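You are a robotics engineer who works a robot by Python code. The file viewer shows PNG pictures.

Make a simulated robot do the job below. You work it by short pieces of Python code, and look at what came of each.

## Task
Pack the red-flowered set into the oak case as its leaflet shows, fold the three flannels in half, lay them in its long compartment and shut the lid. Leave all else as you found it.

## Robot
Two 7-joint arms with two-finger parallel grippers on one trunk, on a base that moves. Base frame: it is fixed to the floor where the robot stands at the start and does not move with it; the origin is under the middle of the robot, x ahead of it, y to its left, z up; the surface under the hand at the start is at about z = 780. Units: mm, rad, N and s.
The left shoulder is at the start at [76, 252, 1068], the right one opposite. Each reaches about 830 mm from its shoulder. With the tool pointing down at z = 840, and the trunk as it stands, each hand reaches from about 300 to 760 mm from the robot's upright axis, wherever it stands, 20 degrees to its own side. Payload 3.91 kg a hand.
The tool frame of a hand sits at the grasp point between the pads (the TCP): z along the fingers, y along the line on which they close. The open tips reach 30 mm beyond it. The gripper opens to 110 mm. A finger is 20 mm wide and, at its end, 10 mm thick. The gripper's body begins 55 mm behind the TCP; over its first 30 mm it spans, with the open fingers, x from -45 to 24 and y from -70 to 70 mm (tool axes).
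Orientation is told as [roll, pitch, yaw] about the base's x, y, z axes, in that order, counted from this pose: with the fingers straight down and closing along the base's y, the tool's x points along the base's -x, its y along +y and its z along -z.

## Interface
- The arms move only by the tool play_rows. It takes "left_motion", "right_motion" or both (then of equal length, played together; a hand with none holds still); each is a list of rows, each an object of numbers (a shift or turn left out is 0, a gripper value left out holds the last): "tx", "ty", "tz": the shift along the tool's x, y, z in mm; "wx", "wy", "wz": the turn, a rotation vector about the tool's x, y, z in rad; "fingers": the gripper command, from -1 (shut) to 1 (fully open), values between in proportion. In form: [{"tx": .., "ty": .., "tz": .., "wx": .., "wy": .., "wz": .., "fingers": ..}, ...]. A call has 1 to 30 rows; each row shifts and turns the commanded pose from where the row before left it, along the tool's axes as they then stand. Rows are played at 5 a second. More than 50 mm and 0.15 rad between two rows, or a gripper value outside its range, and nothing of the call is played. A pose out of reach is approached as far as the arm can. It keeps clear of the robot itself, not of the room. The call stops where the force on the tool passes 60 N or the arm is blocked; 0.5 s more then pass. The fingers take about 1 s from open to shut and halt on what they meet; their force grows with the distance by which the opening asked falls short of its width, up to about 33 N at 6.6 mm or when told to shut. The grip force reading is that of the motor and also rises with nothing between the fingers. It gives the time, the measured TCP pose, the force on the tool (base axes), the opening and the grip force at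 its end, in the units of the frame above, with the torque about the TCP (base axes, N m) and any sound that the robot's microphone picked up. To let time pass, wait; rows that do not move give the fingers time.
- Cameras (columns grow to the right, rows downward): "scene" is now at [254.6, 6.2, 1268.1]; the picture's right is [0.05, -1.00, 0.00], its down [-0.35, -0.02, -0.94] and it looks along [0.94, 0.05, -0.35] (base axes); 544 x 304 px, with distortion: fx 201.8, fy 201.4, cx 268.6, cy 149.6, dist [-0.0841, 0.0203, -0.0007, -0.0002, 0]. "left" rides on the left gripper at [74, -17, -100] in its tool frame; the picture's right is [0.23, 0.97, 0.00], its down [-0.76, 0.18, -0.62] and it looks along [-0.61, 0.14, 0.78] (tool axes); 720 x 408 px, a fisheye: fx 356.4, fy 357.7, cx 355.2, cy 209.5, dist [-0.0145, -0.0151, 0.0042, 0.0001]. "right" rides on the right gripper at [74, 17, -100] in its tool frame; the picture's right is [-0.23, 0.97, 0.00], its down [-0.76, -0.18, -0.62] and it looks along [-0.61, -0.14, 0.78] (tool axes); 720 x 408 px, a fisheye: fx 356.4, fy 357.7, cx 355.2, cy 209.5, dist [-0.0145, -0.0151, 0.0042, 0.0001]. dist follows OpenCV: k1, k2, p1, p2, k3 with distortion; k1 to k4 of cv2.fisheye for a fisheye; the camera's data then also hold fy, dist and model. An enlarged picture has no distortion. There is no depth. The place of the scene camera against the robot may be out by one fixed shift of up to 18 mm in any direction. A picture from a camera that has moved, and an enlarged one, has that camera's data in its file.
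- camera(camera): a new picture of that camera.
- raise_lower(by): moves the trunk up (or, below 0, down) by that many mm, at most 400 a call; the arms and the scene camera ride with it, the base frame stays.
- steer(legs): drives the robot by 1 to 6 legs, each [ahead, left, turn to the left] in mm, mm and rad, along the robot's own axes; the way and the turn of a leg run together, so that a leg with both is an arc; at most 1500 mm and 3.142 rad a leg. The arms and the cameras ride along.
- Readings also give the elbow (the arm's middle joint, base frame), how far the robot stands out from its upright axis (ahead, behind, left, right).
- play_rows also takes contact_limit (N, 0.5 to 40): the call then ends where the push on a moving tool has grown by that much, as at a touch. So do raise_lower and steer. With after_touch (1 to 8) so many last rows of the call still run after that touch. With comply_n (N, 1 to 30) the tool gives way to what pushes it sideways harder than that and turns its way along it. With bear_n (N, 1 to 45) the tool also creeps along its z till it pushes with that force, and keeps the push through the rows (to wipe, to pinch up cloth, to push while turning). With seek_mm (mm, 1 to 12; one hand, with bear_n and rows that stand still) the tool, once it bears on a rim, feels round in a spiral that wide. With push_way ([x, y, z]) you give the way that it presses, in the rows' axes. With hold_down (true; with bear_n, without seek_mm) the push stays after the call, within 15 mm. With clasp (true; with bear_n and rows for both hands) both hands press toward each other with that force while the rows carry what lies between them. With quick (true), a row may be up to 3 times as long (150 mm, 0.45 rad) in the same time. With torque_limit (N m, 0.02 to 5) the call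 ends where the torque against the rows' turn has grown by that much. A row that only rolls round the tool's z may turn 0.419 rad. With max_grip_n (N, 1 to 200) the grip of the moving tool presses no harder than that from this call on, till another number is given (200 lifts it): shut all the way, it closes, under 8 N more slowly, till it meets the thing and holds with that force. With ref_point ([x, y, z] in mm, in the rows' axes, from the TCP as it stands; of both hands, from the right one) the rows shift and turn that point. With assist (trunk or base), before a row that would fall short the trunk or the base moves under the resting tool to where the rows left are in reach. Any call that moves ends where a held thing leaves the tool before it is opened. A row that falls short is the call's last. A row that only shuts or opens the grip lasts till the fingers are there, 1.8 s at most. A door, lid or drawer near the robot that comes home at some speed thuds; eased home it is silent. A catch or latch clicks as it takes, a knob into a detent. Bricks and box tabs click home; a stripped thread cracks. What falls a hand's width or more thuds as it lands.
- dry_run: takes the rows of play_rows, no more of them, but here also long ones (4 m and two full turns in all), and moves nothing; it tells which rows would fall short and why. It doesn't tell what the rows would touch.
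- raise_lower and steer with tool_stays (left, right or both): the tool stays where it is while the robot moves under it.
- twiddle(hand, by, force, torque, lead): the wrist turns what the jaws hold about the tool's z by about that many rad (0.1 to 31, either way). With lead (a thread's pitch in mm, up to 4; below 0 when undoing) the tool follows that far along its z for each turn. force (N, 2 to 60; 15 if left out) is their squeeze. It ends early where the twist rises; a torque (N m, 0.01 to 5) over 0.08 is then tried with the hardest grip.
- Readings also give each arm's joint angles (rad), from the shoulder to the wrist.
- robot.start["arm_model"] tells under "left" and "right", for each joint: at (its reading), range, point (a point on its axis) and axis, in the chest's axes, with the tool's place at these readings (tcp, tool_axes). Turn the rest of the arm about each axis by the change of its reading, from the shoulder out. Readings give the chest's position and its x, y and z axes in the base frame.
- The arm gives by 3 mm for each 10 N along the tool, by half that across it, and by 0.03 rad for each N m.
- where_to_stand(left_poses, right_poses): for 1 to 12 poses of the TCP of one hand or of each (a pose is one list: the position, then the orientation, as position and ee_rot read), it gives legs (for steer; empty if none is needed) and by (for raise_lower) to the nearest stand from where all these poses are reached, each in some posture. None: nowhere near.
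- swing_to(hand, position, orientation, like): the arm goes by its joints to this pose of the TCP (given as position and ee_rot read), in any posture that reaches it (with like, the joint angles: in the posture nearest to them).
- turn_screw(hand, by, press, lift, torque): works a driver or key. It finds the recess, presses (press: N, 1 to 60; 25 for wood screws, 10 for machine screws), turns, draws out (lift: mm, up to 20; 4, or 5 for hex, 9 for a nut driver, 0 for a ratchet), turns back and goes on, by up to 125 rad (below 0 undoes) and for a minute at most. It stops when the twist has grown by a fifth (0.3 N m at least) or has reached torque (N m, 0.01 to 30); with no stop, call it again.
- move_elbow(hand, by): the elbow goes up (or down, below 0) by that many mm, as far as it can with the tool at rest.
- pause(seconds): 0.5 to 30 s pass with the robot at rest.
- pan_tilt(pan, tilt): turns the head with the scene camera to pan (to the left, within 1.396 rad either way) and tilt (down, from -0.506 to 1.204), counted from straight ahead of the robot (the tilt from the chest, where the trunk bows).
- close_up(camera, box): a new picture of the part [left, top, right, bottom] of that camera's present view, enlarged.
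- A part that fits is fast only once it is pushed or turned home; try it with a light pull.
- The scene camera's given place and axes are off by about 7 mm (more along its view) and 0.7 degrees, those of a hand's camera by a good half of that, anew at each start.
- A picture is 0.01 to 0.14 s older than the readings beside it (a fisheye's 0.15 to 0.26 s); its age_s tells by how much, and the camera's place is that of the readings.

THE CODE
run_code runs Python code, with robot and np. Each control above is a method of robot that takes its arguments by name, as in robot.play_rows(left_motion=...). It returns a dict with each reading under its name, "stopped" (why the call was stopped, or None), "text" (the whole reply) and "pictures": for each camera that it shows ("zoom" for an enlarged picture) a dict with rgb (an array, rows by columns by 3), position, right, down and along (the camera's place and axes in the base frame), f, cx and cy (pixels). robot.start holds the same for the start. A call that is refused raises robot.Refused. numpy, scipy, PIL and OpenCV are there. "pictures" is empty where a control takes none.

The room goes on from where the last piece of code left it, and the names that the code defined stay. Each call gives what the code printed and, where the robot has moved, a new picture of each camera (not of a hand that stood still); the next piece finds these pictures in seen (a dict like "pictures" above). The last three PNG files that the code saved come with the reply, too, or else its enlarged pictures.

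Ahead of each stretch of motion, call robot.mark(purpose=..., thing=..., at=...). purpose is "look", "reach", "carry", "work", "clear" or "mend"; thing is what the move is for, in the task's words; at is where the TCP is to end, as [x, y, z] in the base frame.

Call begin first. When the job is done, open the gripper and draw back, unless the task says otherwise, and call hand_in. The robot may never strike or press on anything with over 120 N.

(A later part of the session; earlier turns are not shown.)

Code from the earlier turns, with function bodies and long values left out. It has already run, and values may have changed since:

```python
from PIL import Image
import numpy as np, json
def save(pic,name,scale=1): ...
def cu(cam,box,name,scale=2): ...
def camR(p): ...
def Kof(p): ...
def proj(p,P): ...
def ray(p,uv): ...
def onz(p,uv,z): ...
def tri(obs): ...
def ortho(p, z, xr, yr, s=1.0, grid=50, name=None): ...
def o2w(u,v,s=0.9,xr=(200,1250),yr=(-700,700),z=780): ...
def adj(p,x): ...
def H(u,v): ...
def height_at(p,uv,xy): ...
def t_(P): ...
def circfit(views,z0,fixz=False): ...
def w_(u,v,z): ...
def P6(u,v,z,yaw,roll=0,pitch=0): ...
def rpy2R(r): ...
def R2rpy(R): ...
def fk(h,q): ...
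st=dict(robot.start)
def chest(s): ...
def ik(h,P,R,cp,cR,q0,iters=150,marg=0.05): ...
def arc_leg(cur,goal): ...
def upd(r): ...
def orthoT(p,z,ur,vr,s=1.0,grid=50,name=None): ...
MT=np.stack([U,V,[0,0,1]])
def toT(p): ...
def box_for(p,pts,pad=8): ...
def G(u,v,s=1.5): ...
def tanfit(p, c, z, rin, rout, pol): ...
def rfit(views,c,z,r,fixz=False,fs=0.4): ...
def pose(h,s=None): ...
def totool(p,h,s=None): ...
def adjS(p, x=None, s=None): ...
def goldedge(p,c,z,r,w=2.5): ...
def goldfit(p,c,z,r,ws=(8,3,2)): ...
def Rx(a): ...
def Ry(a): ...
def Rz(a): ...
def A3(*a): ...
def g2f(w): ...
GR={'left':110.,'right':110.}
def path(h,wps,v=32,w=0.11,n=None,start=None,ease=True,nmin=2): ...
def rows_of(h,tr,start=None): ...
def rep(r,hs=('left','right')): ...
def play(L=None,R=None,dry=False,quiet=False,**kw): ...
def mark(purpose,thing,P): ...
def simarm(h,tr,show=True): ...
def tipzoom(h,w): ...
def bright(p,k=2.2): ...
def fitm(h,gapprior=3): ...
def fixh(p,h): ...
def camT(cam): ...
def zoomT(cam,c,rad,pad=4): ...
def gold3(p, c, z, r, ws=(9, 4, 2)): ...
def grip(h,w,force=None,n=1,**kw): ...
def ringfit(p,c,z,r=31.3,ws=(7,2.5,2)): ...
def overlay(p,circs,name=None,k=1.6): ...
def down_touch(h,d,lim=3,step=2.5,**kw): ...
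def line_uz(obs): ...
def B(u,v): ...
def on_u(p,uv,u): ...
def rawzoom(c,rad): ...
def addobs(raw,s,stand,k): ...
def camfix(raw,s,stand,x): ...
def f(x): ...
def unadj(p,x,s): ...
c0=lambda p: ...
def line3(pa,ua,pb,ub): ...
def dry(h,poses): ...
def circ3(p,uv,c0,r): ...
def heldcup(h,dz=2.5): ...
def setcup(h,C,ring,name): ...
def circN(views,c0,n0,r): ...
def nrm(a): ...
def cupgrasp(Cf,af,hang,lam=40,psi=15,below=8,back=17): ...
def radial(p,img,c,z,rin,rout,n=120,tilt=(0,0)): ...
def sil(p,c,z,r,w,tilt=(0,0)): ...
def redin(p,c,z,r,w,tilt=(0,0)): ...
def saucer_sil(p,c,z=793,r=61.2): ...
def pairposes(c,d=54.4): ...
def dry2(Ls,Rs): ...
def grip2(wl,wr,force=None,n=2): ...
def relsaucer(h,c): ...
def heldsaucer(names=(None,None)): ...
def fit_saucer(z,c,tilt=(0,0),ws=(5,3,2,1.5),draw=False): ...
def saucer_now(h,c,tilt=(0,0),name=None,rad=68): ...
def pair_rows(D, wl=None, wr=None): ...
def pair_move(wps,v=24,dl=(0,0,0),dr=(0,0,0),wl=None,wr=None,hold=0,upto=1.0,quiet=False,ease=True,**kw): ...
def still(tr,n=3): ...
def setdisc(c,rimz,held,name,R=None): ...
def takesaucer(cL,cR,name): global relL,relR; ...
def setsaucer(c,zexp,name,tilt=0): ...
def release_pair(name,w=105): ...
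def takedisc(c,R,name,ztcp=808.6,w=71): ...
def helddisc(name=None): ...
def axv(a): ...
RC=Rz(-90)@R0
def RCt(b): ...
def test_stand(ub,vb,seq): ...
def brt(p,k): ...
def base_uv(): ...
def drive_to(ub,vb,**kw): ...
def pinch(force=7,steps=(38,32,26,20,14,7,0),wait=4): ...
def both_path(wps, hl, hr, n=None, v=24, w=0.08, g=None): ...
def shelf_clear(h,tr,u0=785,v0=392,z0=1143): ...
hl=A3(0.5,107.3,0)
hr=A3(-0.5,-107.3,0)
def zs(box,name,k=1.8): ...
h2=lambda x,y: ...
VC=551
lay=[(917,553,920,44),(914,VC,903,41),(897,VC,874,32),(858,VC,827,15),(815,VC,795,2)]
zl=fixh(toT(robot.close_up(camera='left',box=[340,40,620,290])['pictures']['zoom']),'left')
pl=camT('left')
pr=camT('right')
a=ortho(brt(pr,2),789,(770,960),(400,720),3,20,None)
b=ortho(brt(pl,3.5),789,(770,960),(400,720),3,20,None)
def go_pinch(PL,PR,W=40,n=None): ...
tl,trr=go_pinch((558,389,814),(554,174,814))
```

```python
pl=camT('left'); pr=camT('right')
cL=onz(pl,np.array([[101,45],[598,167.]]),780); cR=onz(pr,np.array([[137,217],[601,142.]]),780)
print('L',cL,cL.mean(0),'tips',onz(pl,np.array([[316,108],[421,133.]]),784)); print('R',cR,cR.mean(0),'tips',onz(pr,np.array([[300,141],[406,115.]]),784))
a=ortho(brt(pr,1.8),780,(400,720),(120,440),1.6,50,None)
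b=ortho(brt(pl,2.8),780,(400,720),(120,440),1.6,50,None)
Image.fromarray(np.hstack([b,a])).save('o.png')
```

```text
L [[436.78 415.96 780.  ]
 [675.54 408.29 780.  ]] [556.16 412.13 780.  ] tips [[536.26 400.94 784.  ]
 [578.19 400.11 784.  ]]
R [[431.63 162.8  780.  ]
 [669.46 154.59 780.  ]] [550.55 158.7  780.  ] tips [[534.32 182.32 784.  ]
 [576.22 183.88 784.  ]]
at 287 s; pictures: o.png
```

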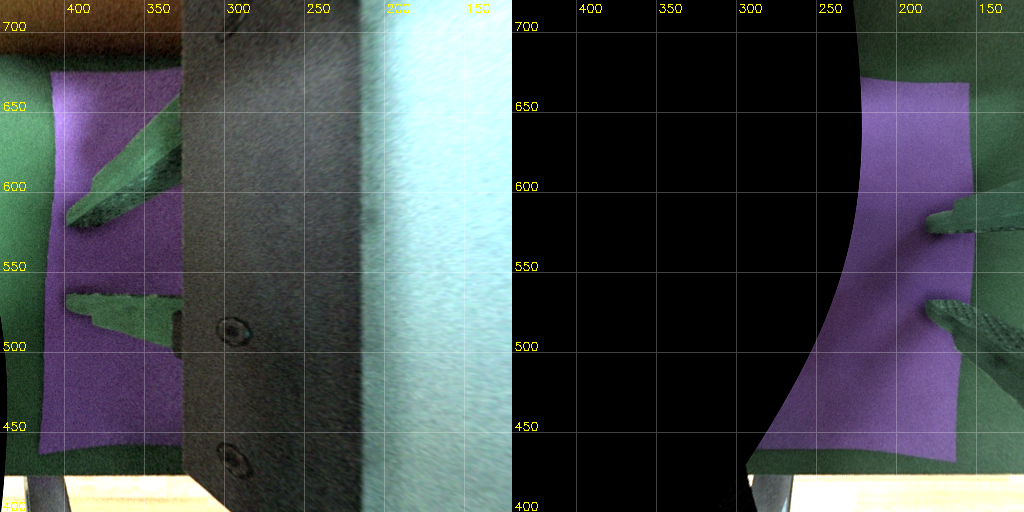

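```python
T0={h:MT@np.array(st[h+'_wrist_torque']) for h in('left','right')}; F0={h:MT@np.array(st[h+'_wrist_force']) for h in('left','right')}
mark('work','purple flannel',(557,390,810))
r=upd(robot.play_rows(left_motion=[{'tz':1.5}]+[{'tx':0.}]*4,right_motion=[{'ty':-2.0,'tz':1.5}]+[{'tx':0.}]*4,bear_n=9,max_grip_n=200)); rep(r)
def bal():
    for h in('left','right'):
        F=MT@np.array(st[h+'_wrist_force'])-F0[h]; T=MT@np.array(st[h+'_wrist_torque'])-T0[h]
        # torque about v from a push at (du,0,-30): Tv = -30*Fu - du*Fz
        print(h,'F',F.round(1),'T',T.round(3),'centre of push du',round((-1000*T[1]-30*F[0])/F[2],1))
bal()
```

```text
t 288.3 stopped None {'left_mean force': [0.88, 0.35, 9.55], 'right_mean force': [-0.87, -0.24, 8.36], "left joints allow a turn about the tool's z of": [3.142, -2.967], "right joints allow a turn about the tool's z of": [3.316, -2.618]}
  left [556.8 389.9 810.8] z [-0.    0.01 -1.  ] y [1. 0. 0.] F [0.5 0.8 9.5] w 40.0 0.1 elb [ 586.  695. 1015.] q [ 1.97  0.07 -1.63  1.83  1.4  -1.55  0.19]
  right [551.8 173.6 809.6] z [-0. -0. -1.] y [ 1.  0. -0.] F [-1.  -0.9  9.8] w 39.6 0.1 elb [ 418. -101. 1040.] q [ 1.95  1.18 -1.64  2.37 -1.78  1.46 -0.36]
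left F [0.  0.9 9.5] T [ 0.11 -0.07  0.  ] centre of push du 7.3
right F [-0.6 -1.5 10.3] T [-0.08  0.1   0.02] centre of push du -8.4
at 288 s; pictures: scene, right, left
```

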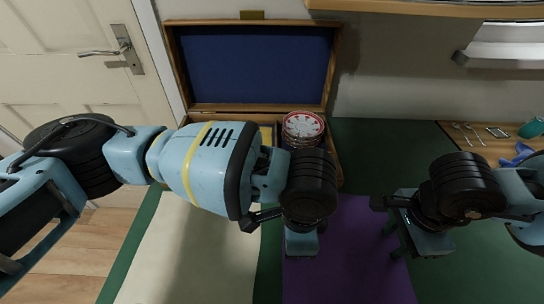

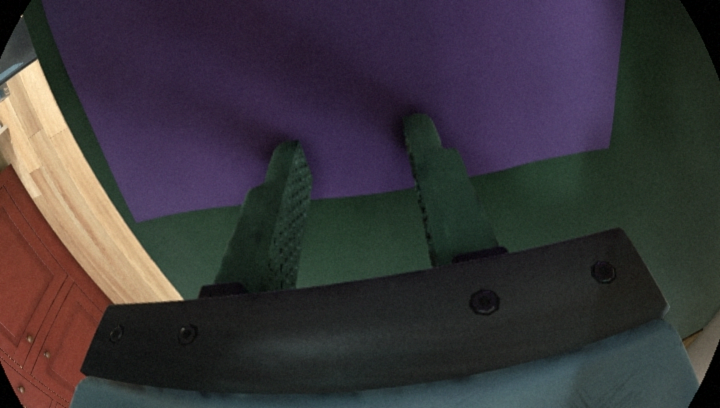

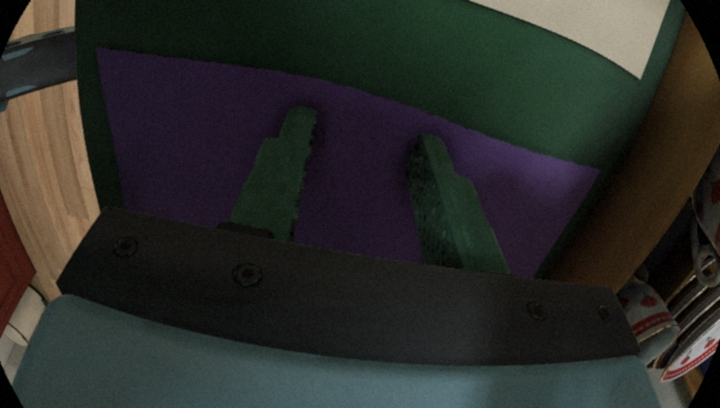

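```python
r=pinch(force=9,steps=(34,28,23,18,13,0),wait=0)
zl=fixh(toT(robot.close_up(camera='left',box=[270,40,490,200])['pictures']['zoom']),'left'); save(brt(zl,3),'zl.png')
pl=camT('left'); pr=camT('right')
a=ortho(brt(pr,1.8),780,(400,720),(120,440),1.6,50,None)
b=ortho(brt(pl,2.8),780,(400,720),(120,440),1.6,50,None)
Image.fromarray(np.hstack([b,a])).save('o.png')
```

```text
t 295.9 stopped None {'left_mean force': [0.25, -1.85, 8.9], 'right_mean force': [-1.44, 2.66, 9.22], "left joints allow a turn about the tool's z of": [3.142, -2.967], "right joints allow a turn about the tool's z of": [3.316, -2.618]}
  left [557.4 389.6 810.9] z [-0.  0. -1.] y [ 1. -0. -0.] F [ 0.9 -2.4  8.3] w 3.2 5.0 elb [ 586.  696. 1014.] q [ 1.96  0.07 -1.63  1.83  1.4  -1.55  0.18]
  right [551.5 173.8 809.6] z [ 0.  0. -1.] y [1. 0. 0.] F [-2.6  2.5  9.2] w 4.0 7.3 elb [ 417. -101. 1040.] q [ 1.95  1.19 -1.64  2.37 -1.78  1.46 -0.36]
at 296 s; pictures: scene, right, left, zl.png, o.png
```

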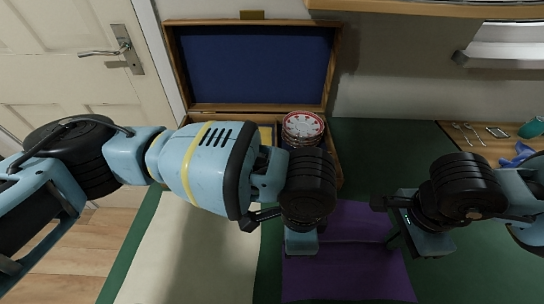

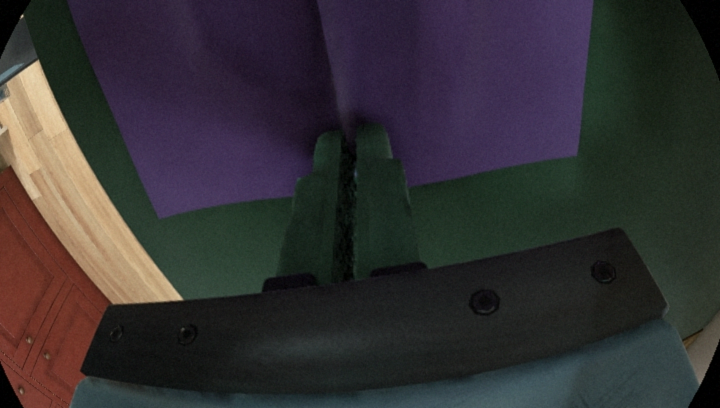

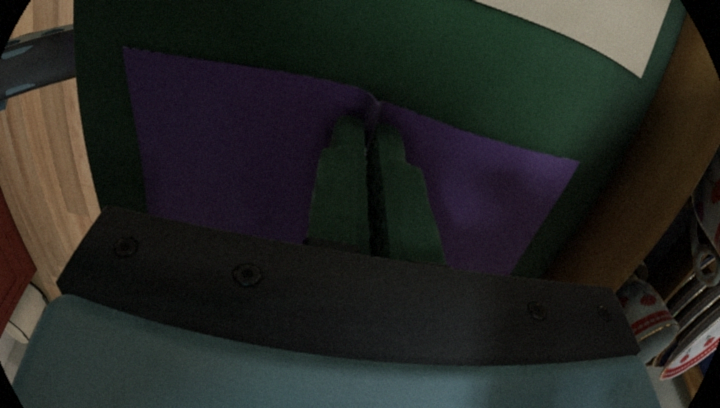

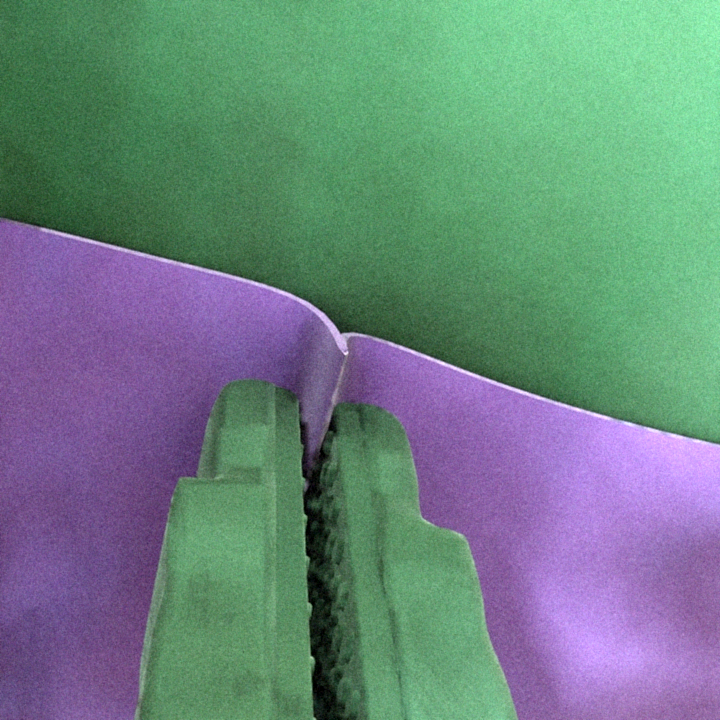

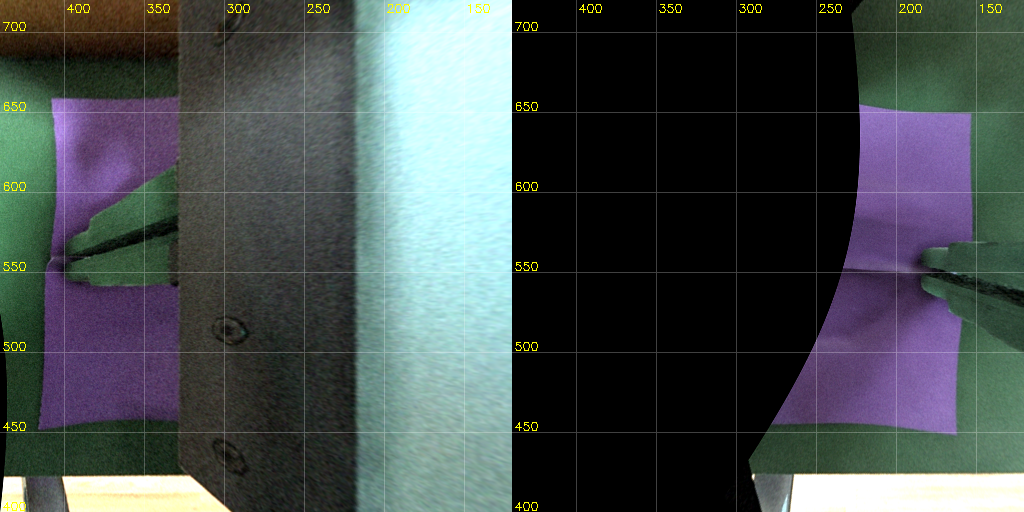

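```python
r=upd(robot.pause(seconds=0.5)); rep(r)
```

```text
t 296.4 stopped None {'left_mean force': [0.04, -2.63, 8.03], 'right_mean force': [-1.53, 3.27, 9.23]}
  left [557.3 389.6 810.9] z [-0.  0. -1.] y [ 1. -0. -0.] F [ 1.  -2.4  8. ] w 3.2 4.4 elb [ 586.  696. 1014.] q [ 1.96  0.07 -1.63  1.83  1.4  -1.55  0.18]
  right [551.5 173.9 809.6] z [ 0.  0. -1.] y [1. 0. 0.] F [-2.9  2.4  9.3] w 4.0 7.5 elb [ 417. -101. 1040.] q [ 1.95  1.19 -1.64  2.37 -1.78  1.46 -0.36]
at 296 s; pictures: scene
```

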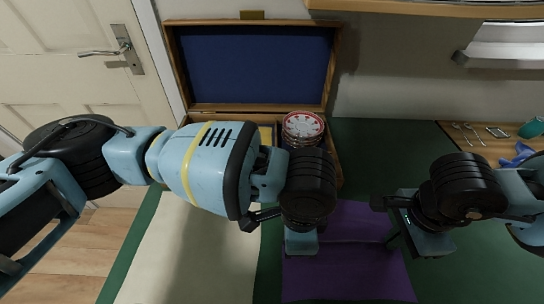

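```python
mark('work','purple flannel',(557,390,826))
rows=[{'tz':-3.,'fingers':-1.},{'tz':-6.,'fingers':-1.},{'tz':-8.,'fingers':-1.},{'tx':0.}]
r=upd(robot.play_rows(left_motion=rows,right_motion=rows)); rep(r)
```

```text
t 297.4 stopped None {"left joints allow a turn about the tool's z of": [3.142, -2.967], "right joints allow a turn about the tool's z of": [3.316, -2.618]}
  left [557.5 390.  824.4] z [-0.01  0.   -1.  ] y [ 1.   -0.   -0.01] F [ 0.2 -2.  -0.1] w 2.8 4.4 elb [ 587.  697. 1020.] q [ 1.98  0.07 -1.61  1.84  1.42 -1.57  0.19]
  right [551.8 172.8 823.2] z [-0.  0. -1.] y [1. 0. 0.] F [-0.6  2.5 -0.8] w 2.4 32.7 elb [ 415. -103. 1045.] q [ 1.97  1.2  -1.61  2.38 -1.74  1.48 -0.37]
at 298 s; pictures: scene, right, left
```

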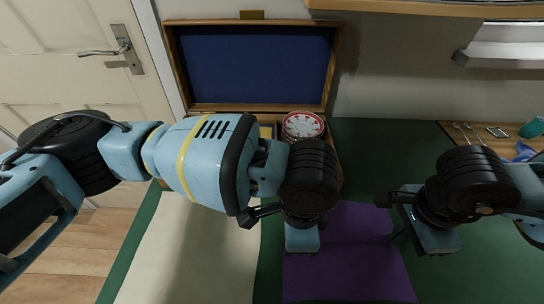

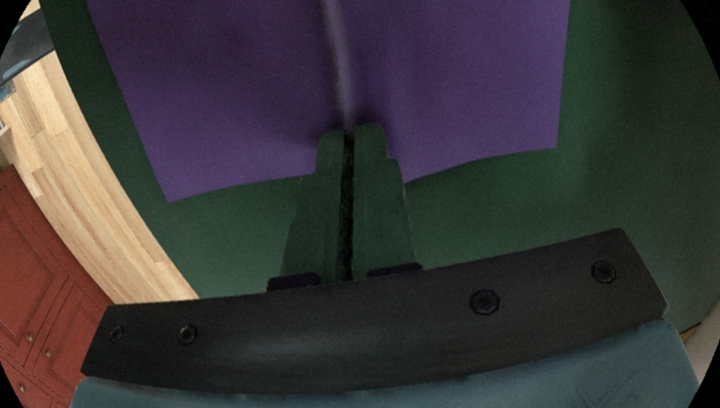

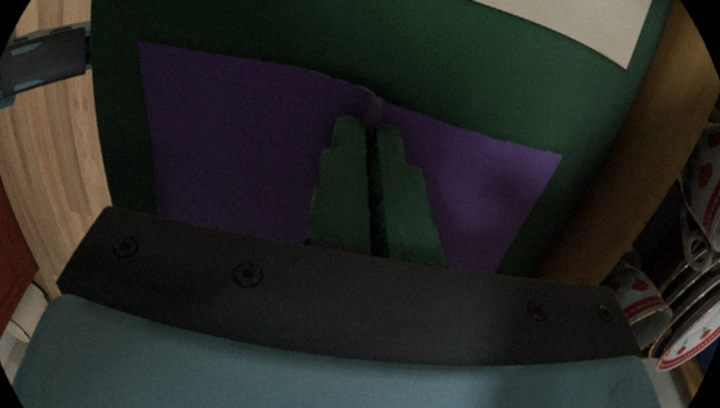

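```python
hl=A3(1.0,107.6,0); hr=A3(-1.0,-107.6,0); VC=552
carry=[(555,281.5,850,0),(572,298,918,3),(630,400,957,18),(715,510,973,36),(800,550,969,45),(880,VC,945,45),(920,VC,920,45)]
tl,trr=both_path(carry,hl,hr,v=32,w=0.1,n=28); shelf_clear('right',trr)
r=play(L=tl,R=trr,dry=True)
if 'every row' in r['text']:
    mark('carry','purple flannel',(899,660,941))
    r=play(L=still(tl,2),R=still(trr,2))
    z1=zs([160,70,330,165],'z1.png',2.2)
```

```text
right shelf clearance (29, 80, array([ 720.,  377., 1079.]), array([898., 444., 941.])) max err 0.2 q4 range 1.22 2.39
DRY 28 every row is in reach
t 303.7 stopped None {'left_mean force': [-1.29, -1.01, 0.38], 'right_mean force': [-0.48, 0.4, -0.56], "left joints allow a turn about the tool's z of": [2.618, -4.712], "right joints allow a turn about the tool's z of": [3.665, -2.793]}
  left [900.3 658.4 941.7] z [ 0.71  0.   -0.71] y [ 0.71 -0.    0.71] F [-0.9 -1.4  0.4] w 2.8 4.3 elb [ 543.  871. 1061.] q [ 2.09  0.62 -1.49  1.49  0.9  -1.13 -0.59]
  right [898.3 444.7 939.2] z [ 0.71 -0.01 -0.71] y [0.71 0.   0.71] F [-0.6  0.2 -0.5] w 2.4 33.0 elb [ 597.  186. 1085.] q [ 2.18  0.13 -1.65  1.21 -2.24  1.21 -0.31]
at 304 s; pictures: scene, right, left, z1.png
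```

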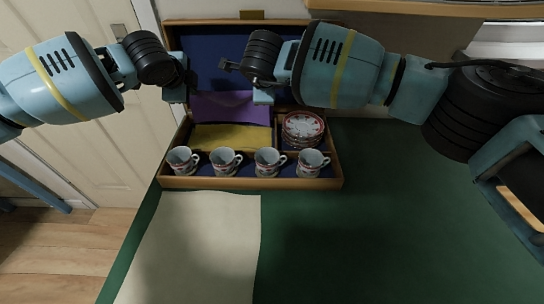

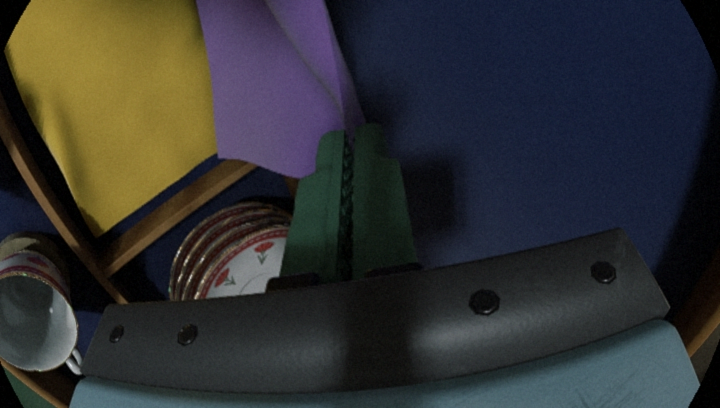

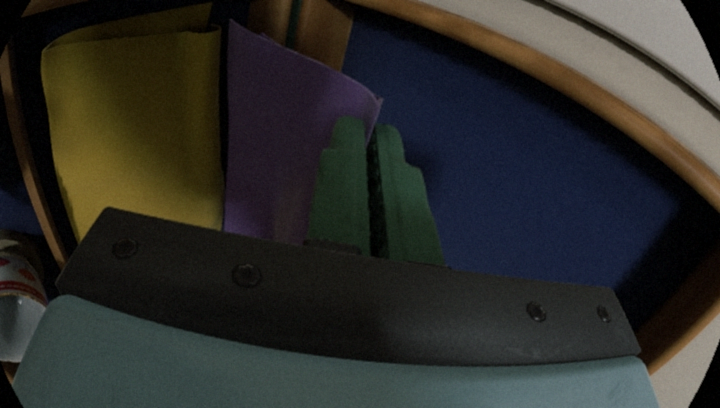

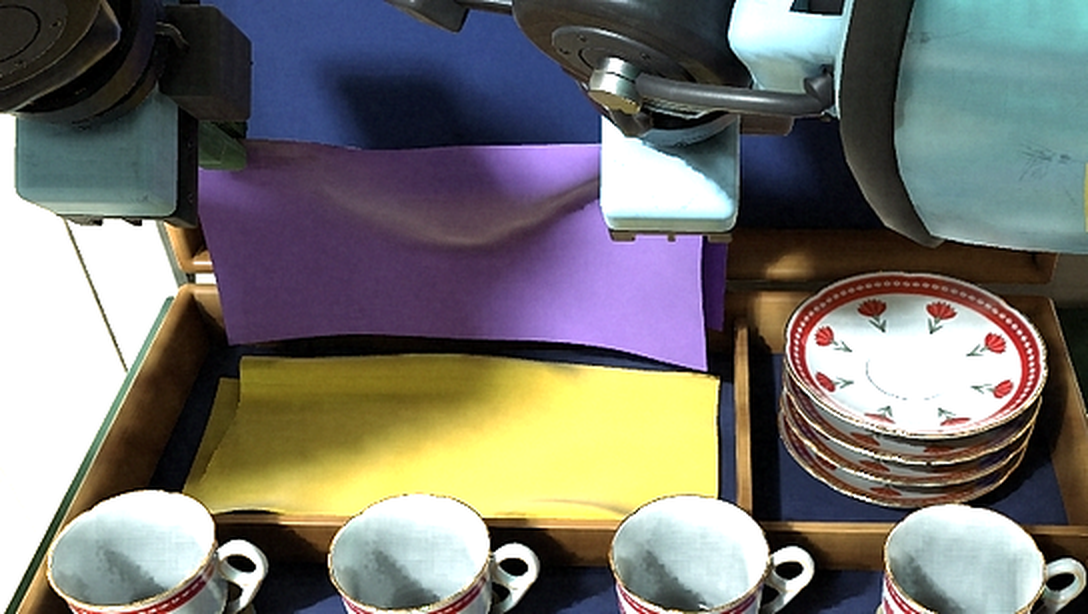

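```python
pl=camT('left'); pr=camT('right')
print('left near corner',tri([(z1,h2(228,345)),(pl,np.array([[229,19.]]))]))
print('right near corner',tri([(z1,h2(706,369)),(pr,np.array([[218,158.]]))]))
print('yellow right back',tri([(z1,h2(720,377)),(pr,np.array([[218,153.]]))]), onz(z1,h2(720,377),790))
zl=fixh(toT(robot.close_up(camera='left',box=[160,0,420,250])['pictures']['zoom']),'left'); save(brt(zl,3.5),'zl.png')
zr=fixh(toT(robot.close_up(camera='right',box=[160,0,420,250])['pictures']['zoom']),'right'); save(brt(zr,2.2),'zr.png')
```

```text
left near corner (array([919.4 , 683.94, 804.63]), array([0.1, 0.1]))
right near corner (array([895.32, 433.73, 815.52]), array([4.1, 4.1]))
yellow right back (array([901.32, 428.85, 803.39]), array([1.2, 1.2])) [916.34 429.53 790.  ]
at 305 s; pictures: zl.png, zr.png
```

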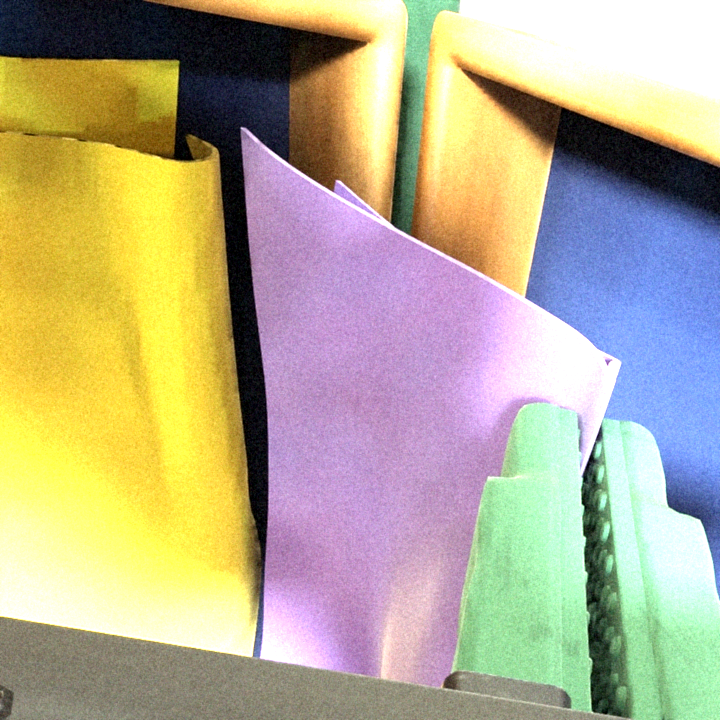

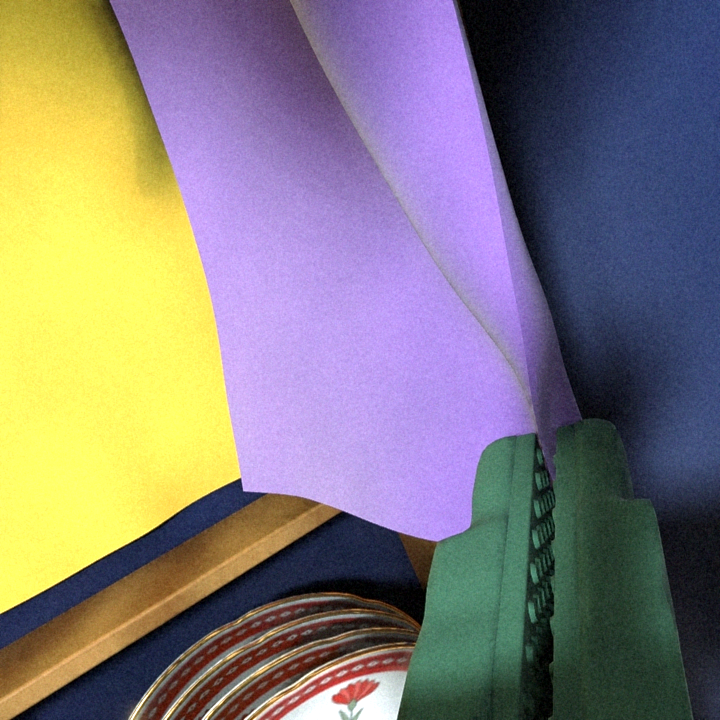

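```python
VC=557
lay=[(918,556,905,42),(888,VC,886,33),(852,VC,854,21),(824,VC,819,9),(815,VC,799,2)]
tl,trr=both_path(lay,hl,hr,n=15); shelf_clear('right',trr)
for a in tl: print((a[0]+30*a[1][:,2]).round(),end=' ')
mark('carry','purple flannel',(815,664,829))
r=play(L=still(tl,2),R=still(trr,2))
z1=zs([160,90,330,185],'z1.png',2.2)
pl=camT('left'); pr=camT('right')
a=ortho(brt(pr,2),794,(770,960),(400,720),3,20,None)
b=ortho(brt(pl,3.5),794,(770,960),(400,720),3,20,None)
Image.fromarray(np.vstack([b,a])).save('o.png')
```

```text
right shelf clearance (31, 80, array([ 726.,  383., 1071.]), array([891., 449., 921.])) max err 0.2 q4 range 0.9 1.2
[921. 660. 915.] [919. 664. 905.] [912. 664. 897.] [898. 665. 891.] [886. 665. 884.] [875. 665. 875.] [865. 665. 866.] [855. 665. 856.] [846. 665. 847.] [837. 665. 837.] [830. 665. 827.] [824. 665. 817.] [819. 665. 807.] [817. 665. 802.] [816. 665. 799.] t 308.1 stopped None {'left_mean force': [0.19, -0.57, 0.3], 'right_mean force': [-0.36, 0.49, -0.37], "left joints allow a turn about the tool's z of": [2.094, -3.84], "right joints allow a turn about the tool's z of": [3.665, -2.269]}
  left [815.3 664.5 829.2] z [ 0.04 -0.   -1.  ] y [ 1.   -0.    0.04] F [ 0.5 -0.6  0.4] w 2.8 3.3 elb [ 556.  842. 1032.] q [ 2.    0.52 -1.5   1.25  1.44 -1.5  -0.86]
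  right [813.4 449.3 829.8] z [ 0.03  0.   -1.  ] y [1.   0.   0.03] F [-0.7  0.3 -0.2] w 2.4 32.8 elb [ 594.  225. 1034.] q [ 2.02  0.01 -1.53  0.9  -1.7   1.51 -0.66]
at 308 s; pictures: scene, right, left, z1.png, o.png
```

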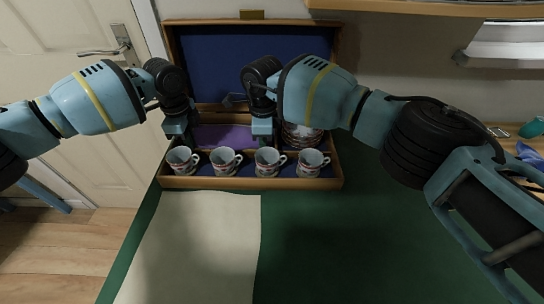

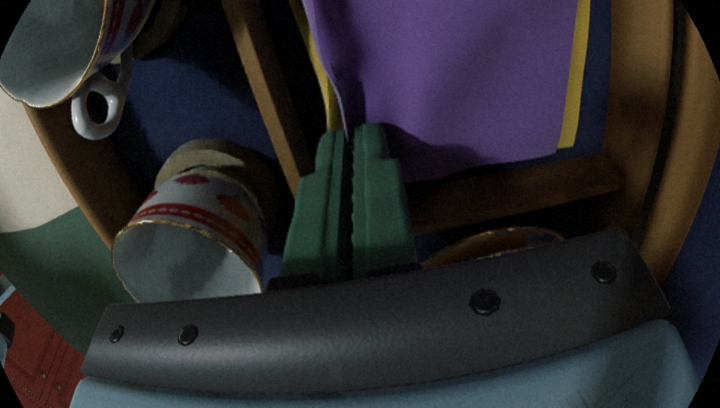

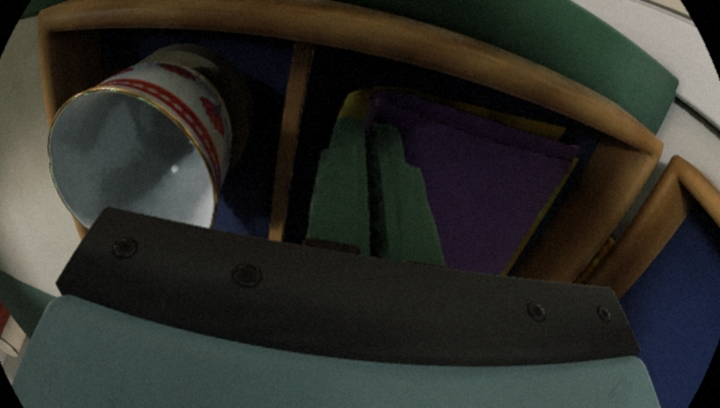

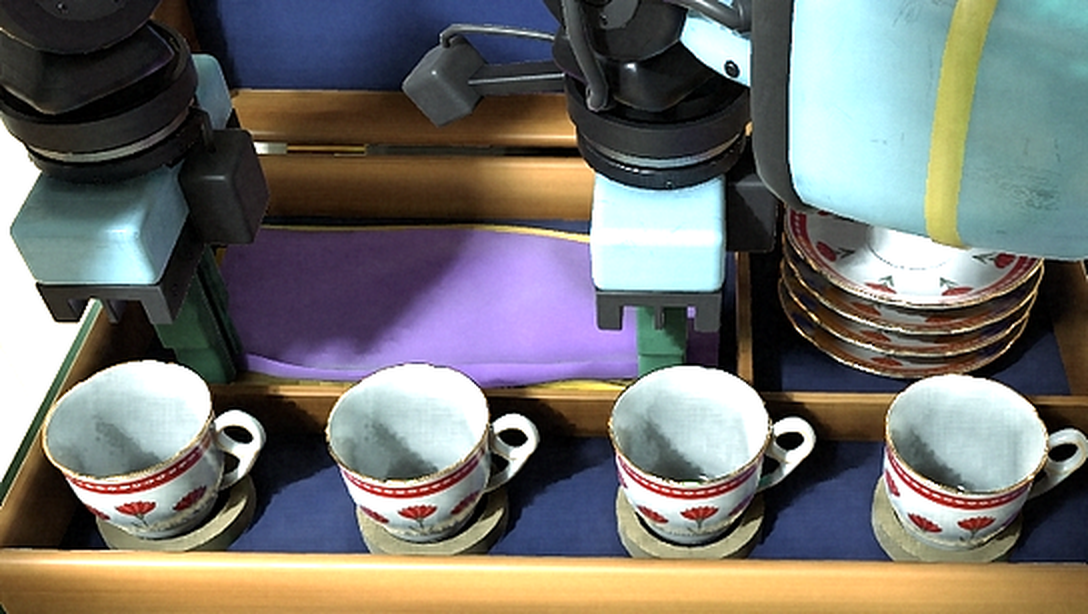

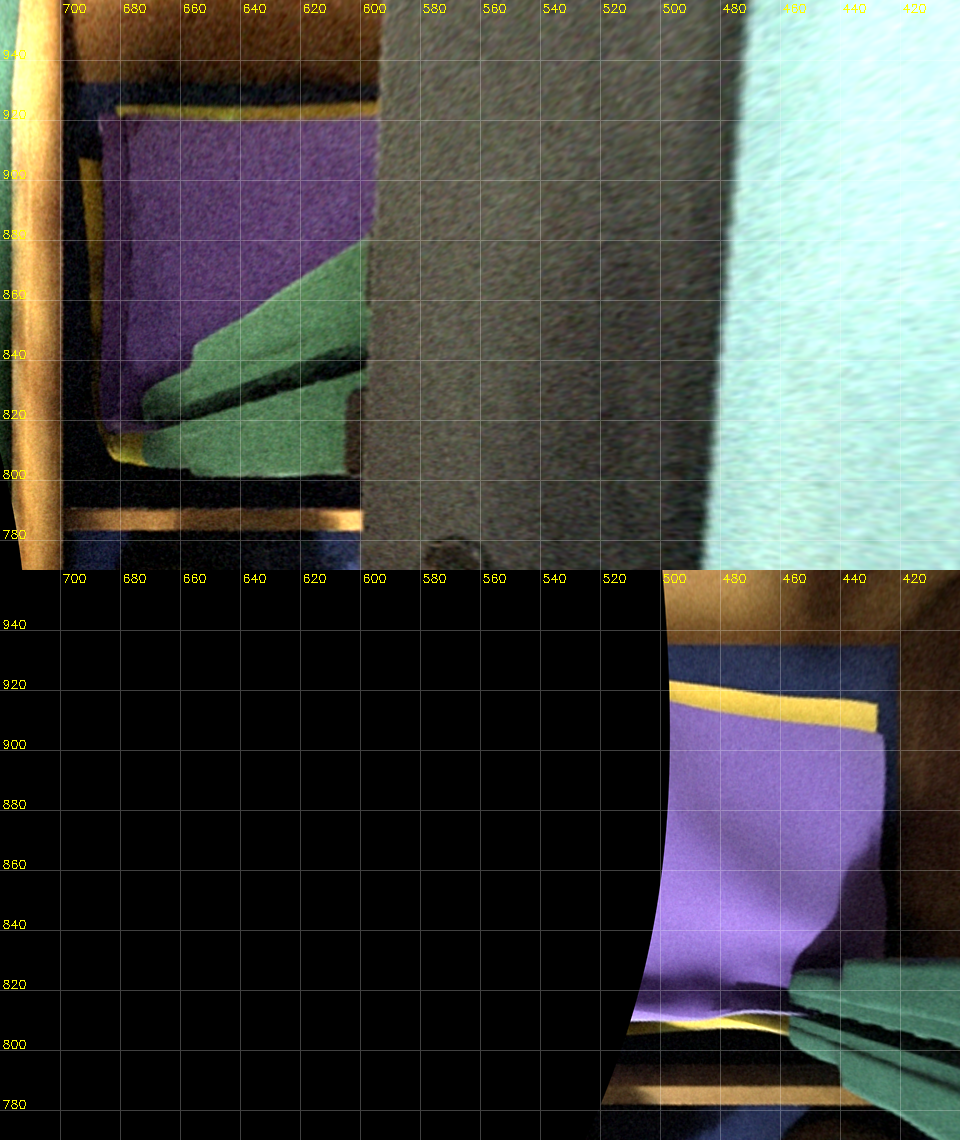

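```python
def go_pinch(PL,PR,W=40,n=None):
    Pl,_=pose('left'); Pr,_=pose('right'); out=[]
    for h,P0,P1 in (('left',Pl,A3(*PL)),('right',Pr,A3(*PR))):
        dv=P1[1]-P0[1]
        out.append([(A3(P0[0]+1,P0[1],858),RCt(5),18),(A3(P0[0]-12,P0[1]+0.1*dv,893),RCt(12),18),(A3(750,P0[1]+0.3*dv,905),RCt(12),24),(A3(650,P0[1]+0.7*dv,897),RCt(5),34),(A3(P1[0]+12,P0[1]+0.96*dv,862),RC,W),(A3(P1[0],P1[1],832),RC,W),(A3(P1[0],P1[1],P1[2]),RC,W)])
    tl=path('left',out[0],v=28,n=n); return tl,path('right',out[1],n=len(tl))
mark('clear','purple flannel',(816,664,890))
r=grip2(18,18,n=2)
tl,trr=go_pinch((558,691,814),(553,474,814)); print(len(tl)); shelf_clear('right',trr); shelf_clear('left',tl)
r=play(L=tl,R=trr,dry=True)
```

```text
t 308.9 stopped None {'left_mean force': [0.11, -0.52, 0.25], 'right_mean force': [-0.57, 0.57, -0.48], "left joints allow a turn about the tool's z of": [2.094, -3.84], "right joints allow a turn about the tool's z of": [3.665, -2.269]}
  left [815.5 664.9 829.2] z [ 0.04 -0.   -1.  ] y [1.   0.   0.04] F [ 0.1 -0.5  0.3] w 17.6 0.0 elb [ 556.  842. 1032.] q [ 2.    0.52 -1.5   1.24  1.44 -1.51 -0.86]
  right [813.4 449.3 829.7] z [ 0.03  0.   -1.  ] y [1.   0.   0.03] F [-1.   0.2 -0.6] w 18.0 0.1 elb [ 594.  225. 1034.] q [ 2.02  0.01 -1.53  0.9  -1.7   1.51 -0.66]
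17
right shelf clearance (32, 80, array([ 719.,  384., 1076.]), array([801., 452., 893.])) max err 0.2 q4 range 0.92 1.97
left shelf clearance (239, 0, array([ 764.,  668., 1079.]), array([803., 667., 893.])) max err 0.2 q4 range 1.26 2.34
DRY 17 every row is in reach
at 309 s; pictures: scene, right, left
```

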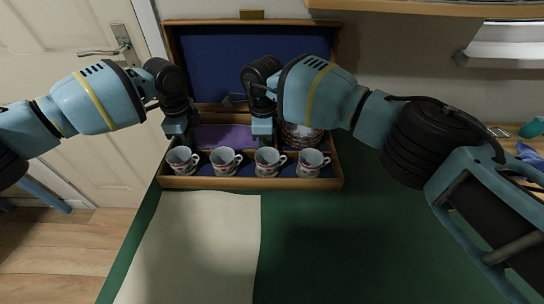

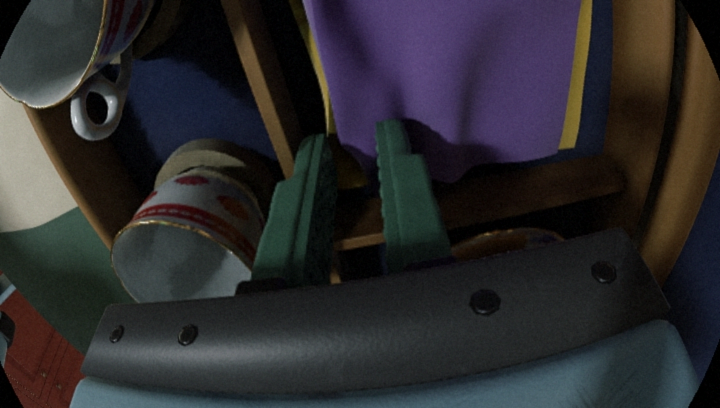

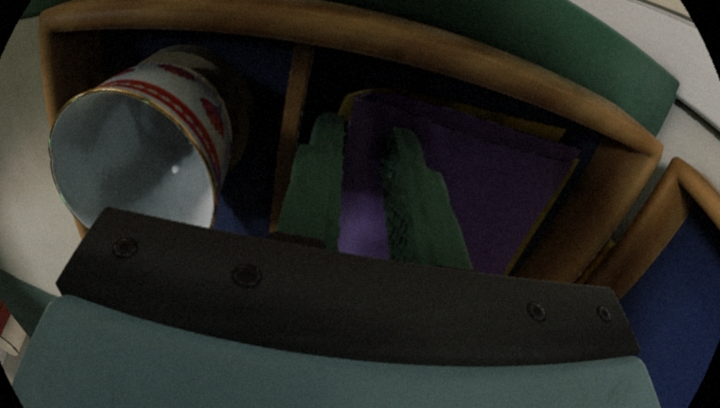

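```python
mark('reach','cream flannel',(558,691,812))
r=play(L=still(tl,2),R=still(trr,2))
pl=camT('left'); pr=camT('right')
a=ortho(brt(pr,1.3),780,(400,720),(420,740),1.6,50,None)
b=ortho(brt(pl,1.5),780,(400,720),(420,740),1.6,50,None)
Image.fromarray(np.hstack([b,a])).save('o.png')
```

```text
t 313.2 stopped None {'left_mean force': [0.08, -0.41, 0.04], 'right_mean force': [-0.29, 0.21, -0.39], "left joints allow a turn about the tool's z of": [2.618, -3.316], "right joints allow a turn about the tool's z of": [2.793, -3.142]}
  left [557.5 691.5 813.5] z [ 0.  0. -1.] y [1. 0. 0.] F [ 0.3 -0.3  0.1] w 39.6 0.0 elb [ 438.  975. 1029.] q [ 1.92  1.06 -1.57  2.33  1.36 -1.51 -0.3 ]
  right [552.3 473.9 813.9] z [-0.   -0.01 -1.  ] y [ 1.  0. -0.] F [-0.4  0.1 -0.5] w 40.0 0.1 elb [ 592.  168. 1013.] q [ 1.96  0.18 -1.62  1.96 -1.75  1.56  0.22]
at 313 s; pictures: scene, right, left, o.png
```

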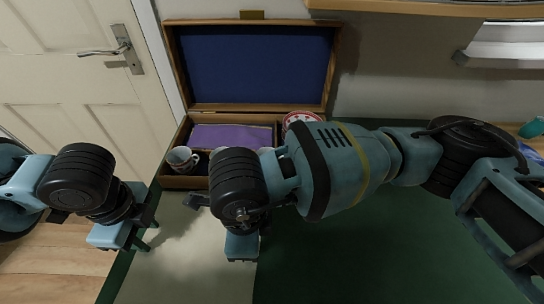

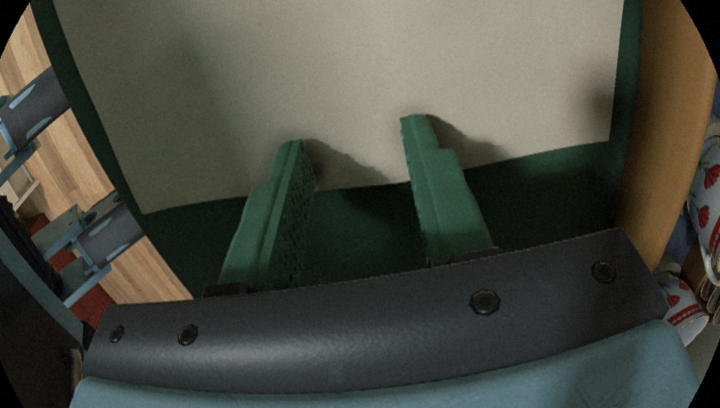

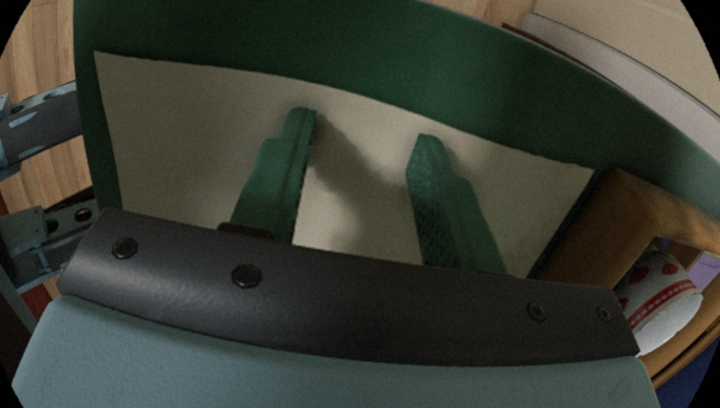

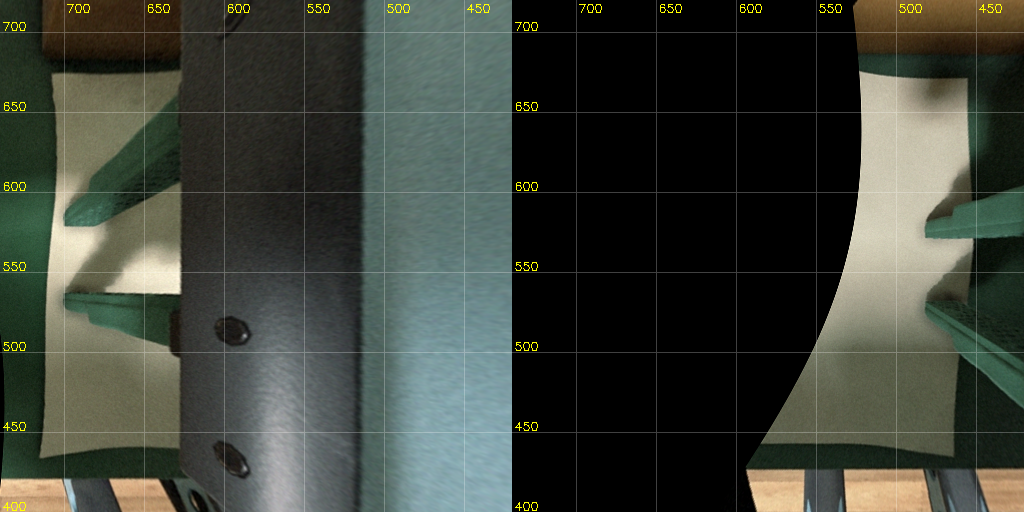

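```python
T0={h:MT@np.array(st[h+'_wrist_torque']) for h in('left','right')}; F0={h:MT@np.array(st[h+'_wrist_force']) for h in('left','right')}
mark('work','cream flannel',(556,691,810))
r=upd(robot.play_rows(left_motion=[{'ty':-1.0,'tz':1.5}]+[{'tx':0.}]*4,right_motion=[{'ty':2.5,'tz':1.5}]+[{'tx':0.}]*4,bear_n=9,max_grip_n=200)); rep(r)
bal()
du=[]
for h in('left','right'):
    F=MT@np.array(st[h+'_wrist_force'])-F0[h]; T=MT@np.array(st[h+'_wrist_torque'])-T0[h]; du.append((-1000*T[1]-30*F[0])/F[2])
if max(np.abs(du))<14:
    r=pinch(force=9,steps=(34,28,23,18,13,0),wait=0)
    pl=camT('left'); pr=camT('right')
    a=ortho(brt(pr,1.3),780,(400,720),(420,740),1.6,50,None)
    b=ortho(brt(pl,1.5),780,(400,720),(420,740),1.6,50,None)
    Image.fromarray(np.hstack([b,a])).save('o.png')
```

```text
t 314.4 stopped None {'left_mean force': [2.54, -0.43, 10.22], 'right_mean force': [-1.0, 0.17, 8.46], "left joints allow a turn about the tool's z of": [2.618, -3.316], "right joints allow a turn about the tool's z of": [2.967, -3.142]}
  left [556.9 691.3 811.5] z [ 0.01  0.   -1.  ] y [1.   0.   0.01] F [2.8 0.3 6.8] w 39.6 0.0 elb [ 438.  975. 1028.] q [ 1.91  1.05 -1.58  2.33  1.35 -1.51 -0.3 ]
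  right [554.7 473.9 809. ] z [-0.   -0.01 -1.  ] y [ 1.  0. -0.] F [-1.4 -0.8 10.3] w 40.0 0.1 elb [ 592.  169. 1010.] q [ 1.96  0.18 -1.63  1.94 -1.76  1.56  0.21]
left F [2.6 0.6 6.7] T [ 0.06  0.03 -0.03] centre of push du -15.9
right F [-1.1 -0.8 10.8] T [-0.1   0.05  0.  ] centre of push du -1.9
at 314 s; pictures: scene, right
```

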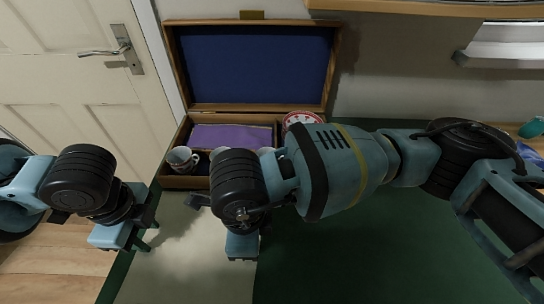

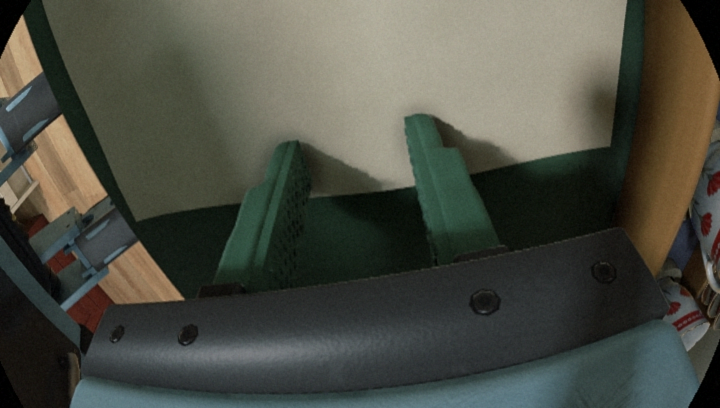

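```python
steps=(34,28,23,18,13,0)
tail=[{'fingers':g2f(w)} for w in steps]+[{'tx':0.}]*2
r=upd(robot.play_rows(left_motion=[{'wx':0.008,'ty':0.6},{'tx':0.},{'tx':0.}]+tail,right_motion=[{'tx':0.}]*3+tail,bear_n=9,max_grip_n=200)); GR['left']=0; GR['right']=0; rep(r)
pl=camT('left'); pr=camT('right')
a=ortho(brt(pr,1.3),780,(400,720),(420,740),1.6,50,None)
b=ortho(brt(pl,1.5),780,(400,720),(420,740),1.6,50,None)
Image.fromarray(np.hstack([b,a])).save('o.png')
```

```text
t 322.6 stopped None {'left_mean force': [0.58, 0.25, 9.11], 'right_mean force': [-2.44, 1.08, 8.95], "left joints allow a turn about the tool's z of": [2.618, -3.316], "right joints allow a turn about the tool's z of": [2.967, -3.142]}
  left [556.7 690.8 811.3] z [-0.  0. -1.] y [ 1.  0. -0.] F [0.2 0.6 9.3] w 3.2 4.0 elb [ 439.  975. 1027.] q [ 1.91  1.05 -1.57  2.33  1.36 -1.51 -0.3 ]
  right [553.8 474.1 809. ] z [-0. -0. -1.] y [ 1.  0. -0.] F [-3.  -0.   8.9] w 3.6 4.5 elb [ 591.  168. 1010.] q [ 1.95  0.18 -1.63  1.95 -1.76  1.55  0.21]
at 323 s; pictures: scene, right, left, o.png
```

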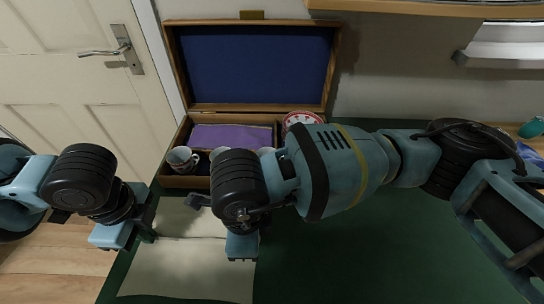

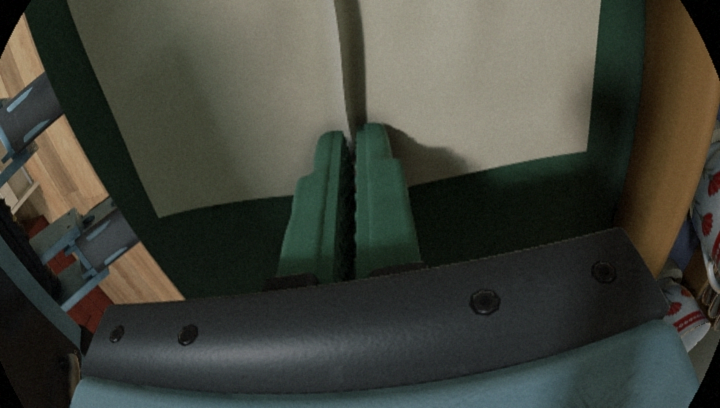

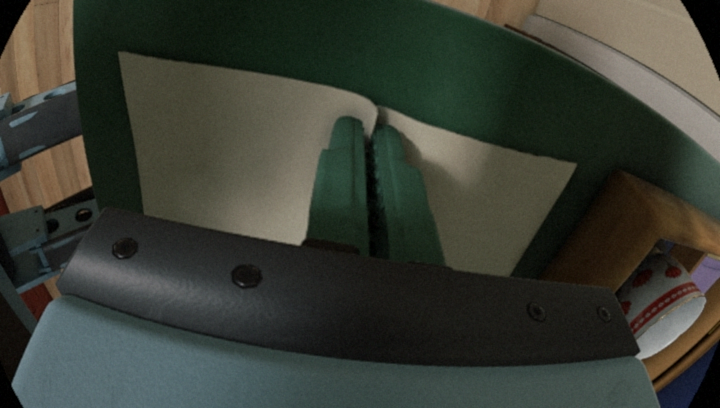

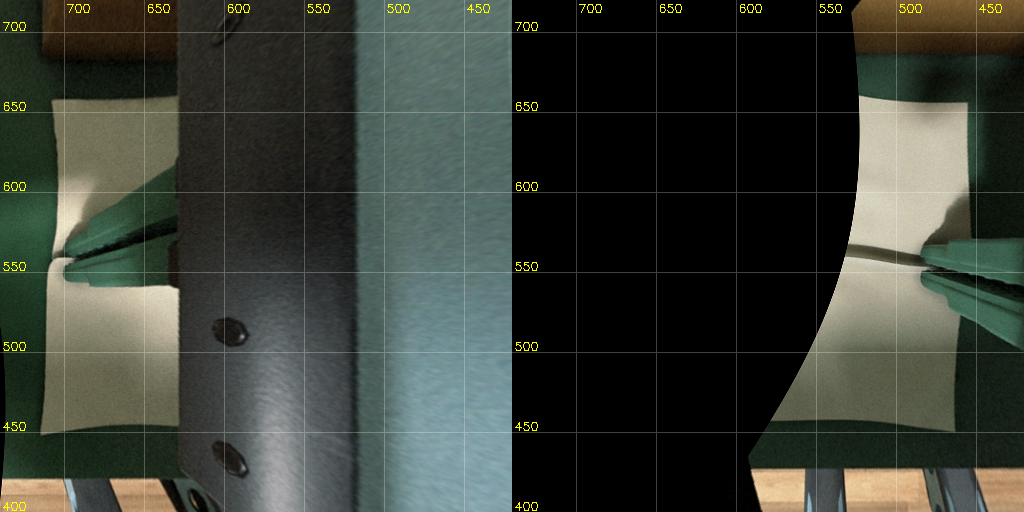

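```python
hl=A3(1.0,107.8,0); hr=A3(-1.0,-107.8,0)
mark('work','cream flannel',(575,688,948))
tl,trr=both_path([(555,582.5,840,0),(575,580,918,3)],hl,hr,n=10)
rl=rows_of('left',still(tl,2)); rr=rows_of('right',still(trr,2))
for x in (rl,rr):
    for i in range(3): x[i]['fingers']=-1.
r=upd(robot.play_rows(left_motion=rl,right_motion=rr)); rep(r)
```

```text
t 325.1 stopped None {'left_mean force': [-0.04, -0.64, 0.13], 'right_mean force': [-0.06, 0.81, -0.97], "left joints allow a turn about the tool's z of": [2.618, -3.316], "right joints allow a turn about the tool's z of": [2.793, -3.142]}
  left [576.  688.5 944.8] z [ 0.04  0.   -1.  ] y [1.   0.   0.04] F [ 0.2 -0.8  0. ] w 2.4 32.8 elb [ 452.  969. 1082.] q [ 2.17  1.02 -1.38  2.3   1.7  -1.71 -0.3 ]
  right [573.9 471.6 944.1] z [ 0.05  0.   -1.  ] y [1.   0.   0.05] F [-0.5  0.9 -1. ] w 2.4 33.6 elb [ 597.  168. 1086.] q [ 2.17  0.18 -1.4   1.93 -1.52  1.73  0.2 ]
at 325 s; pictures: scene, right, left
```

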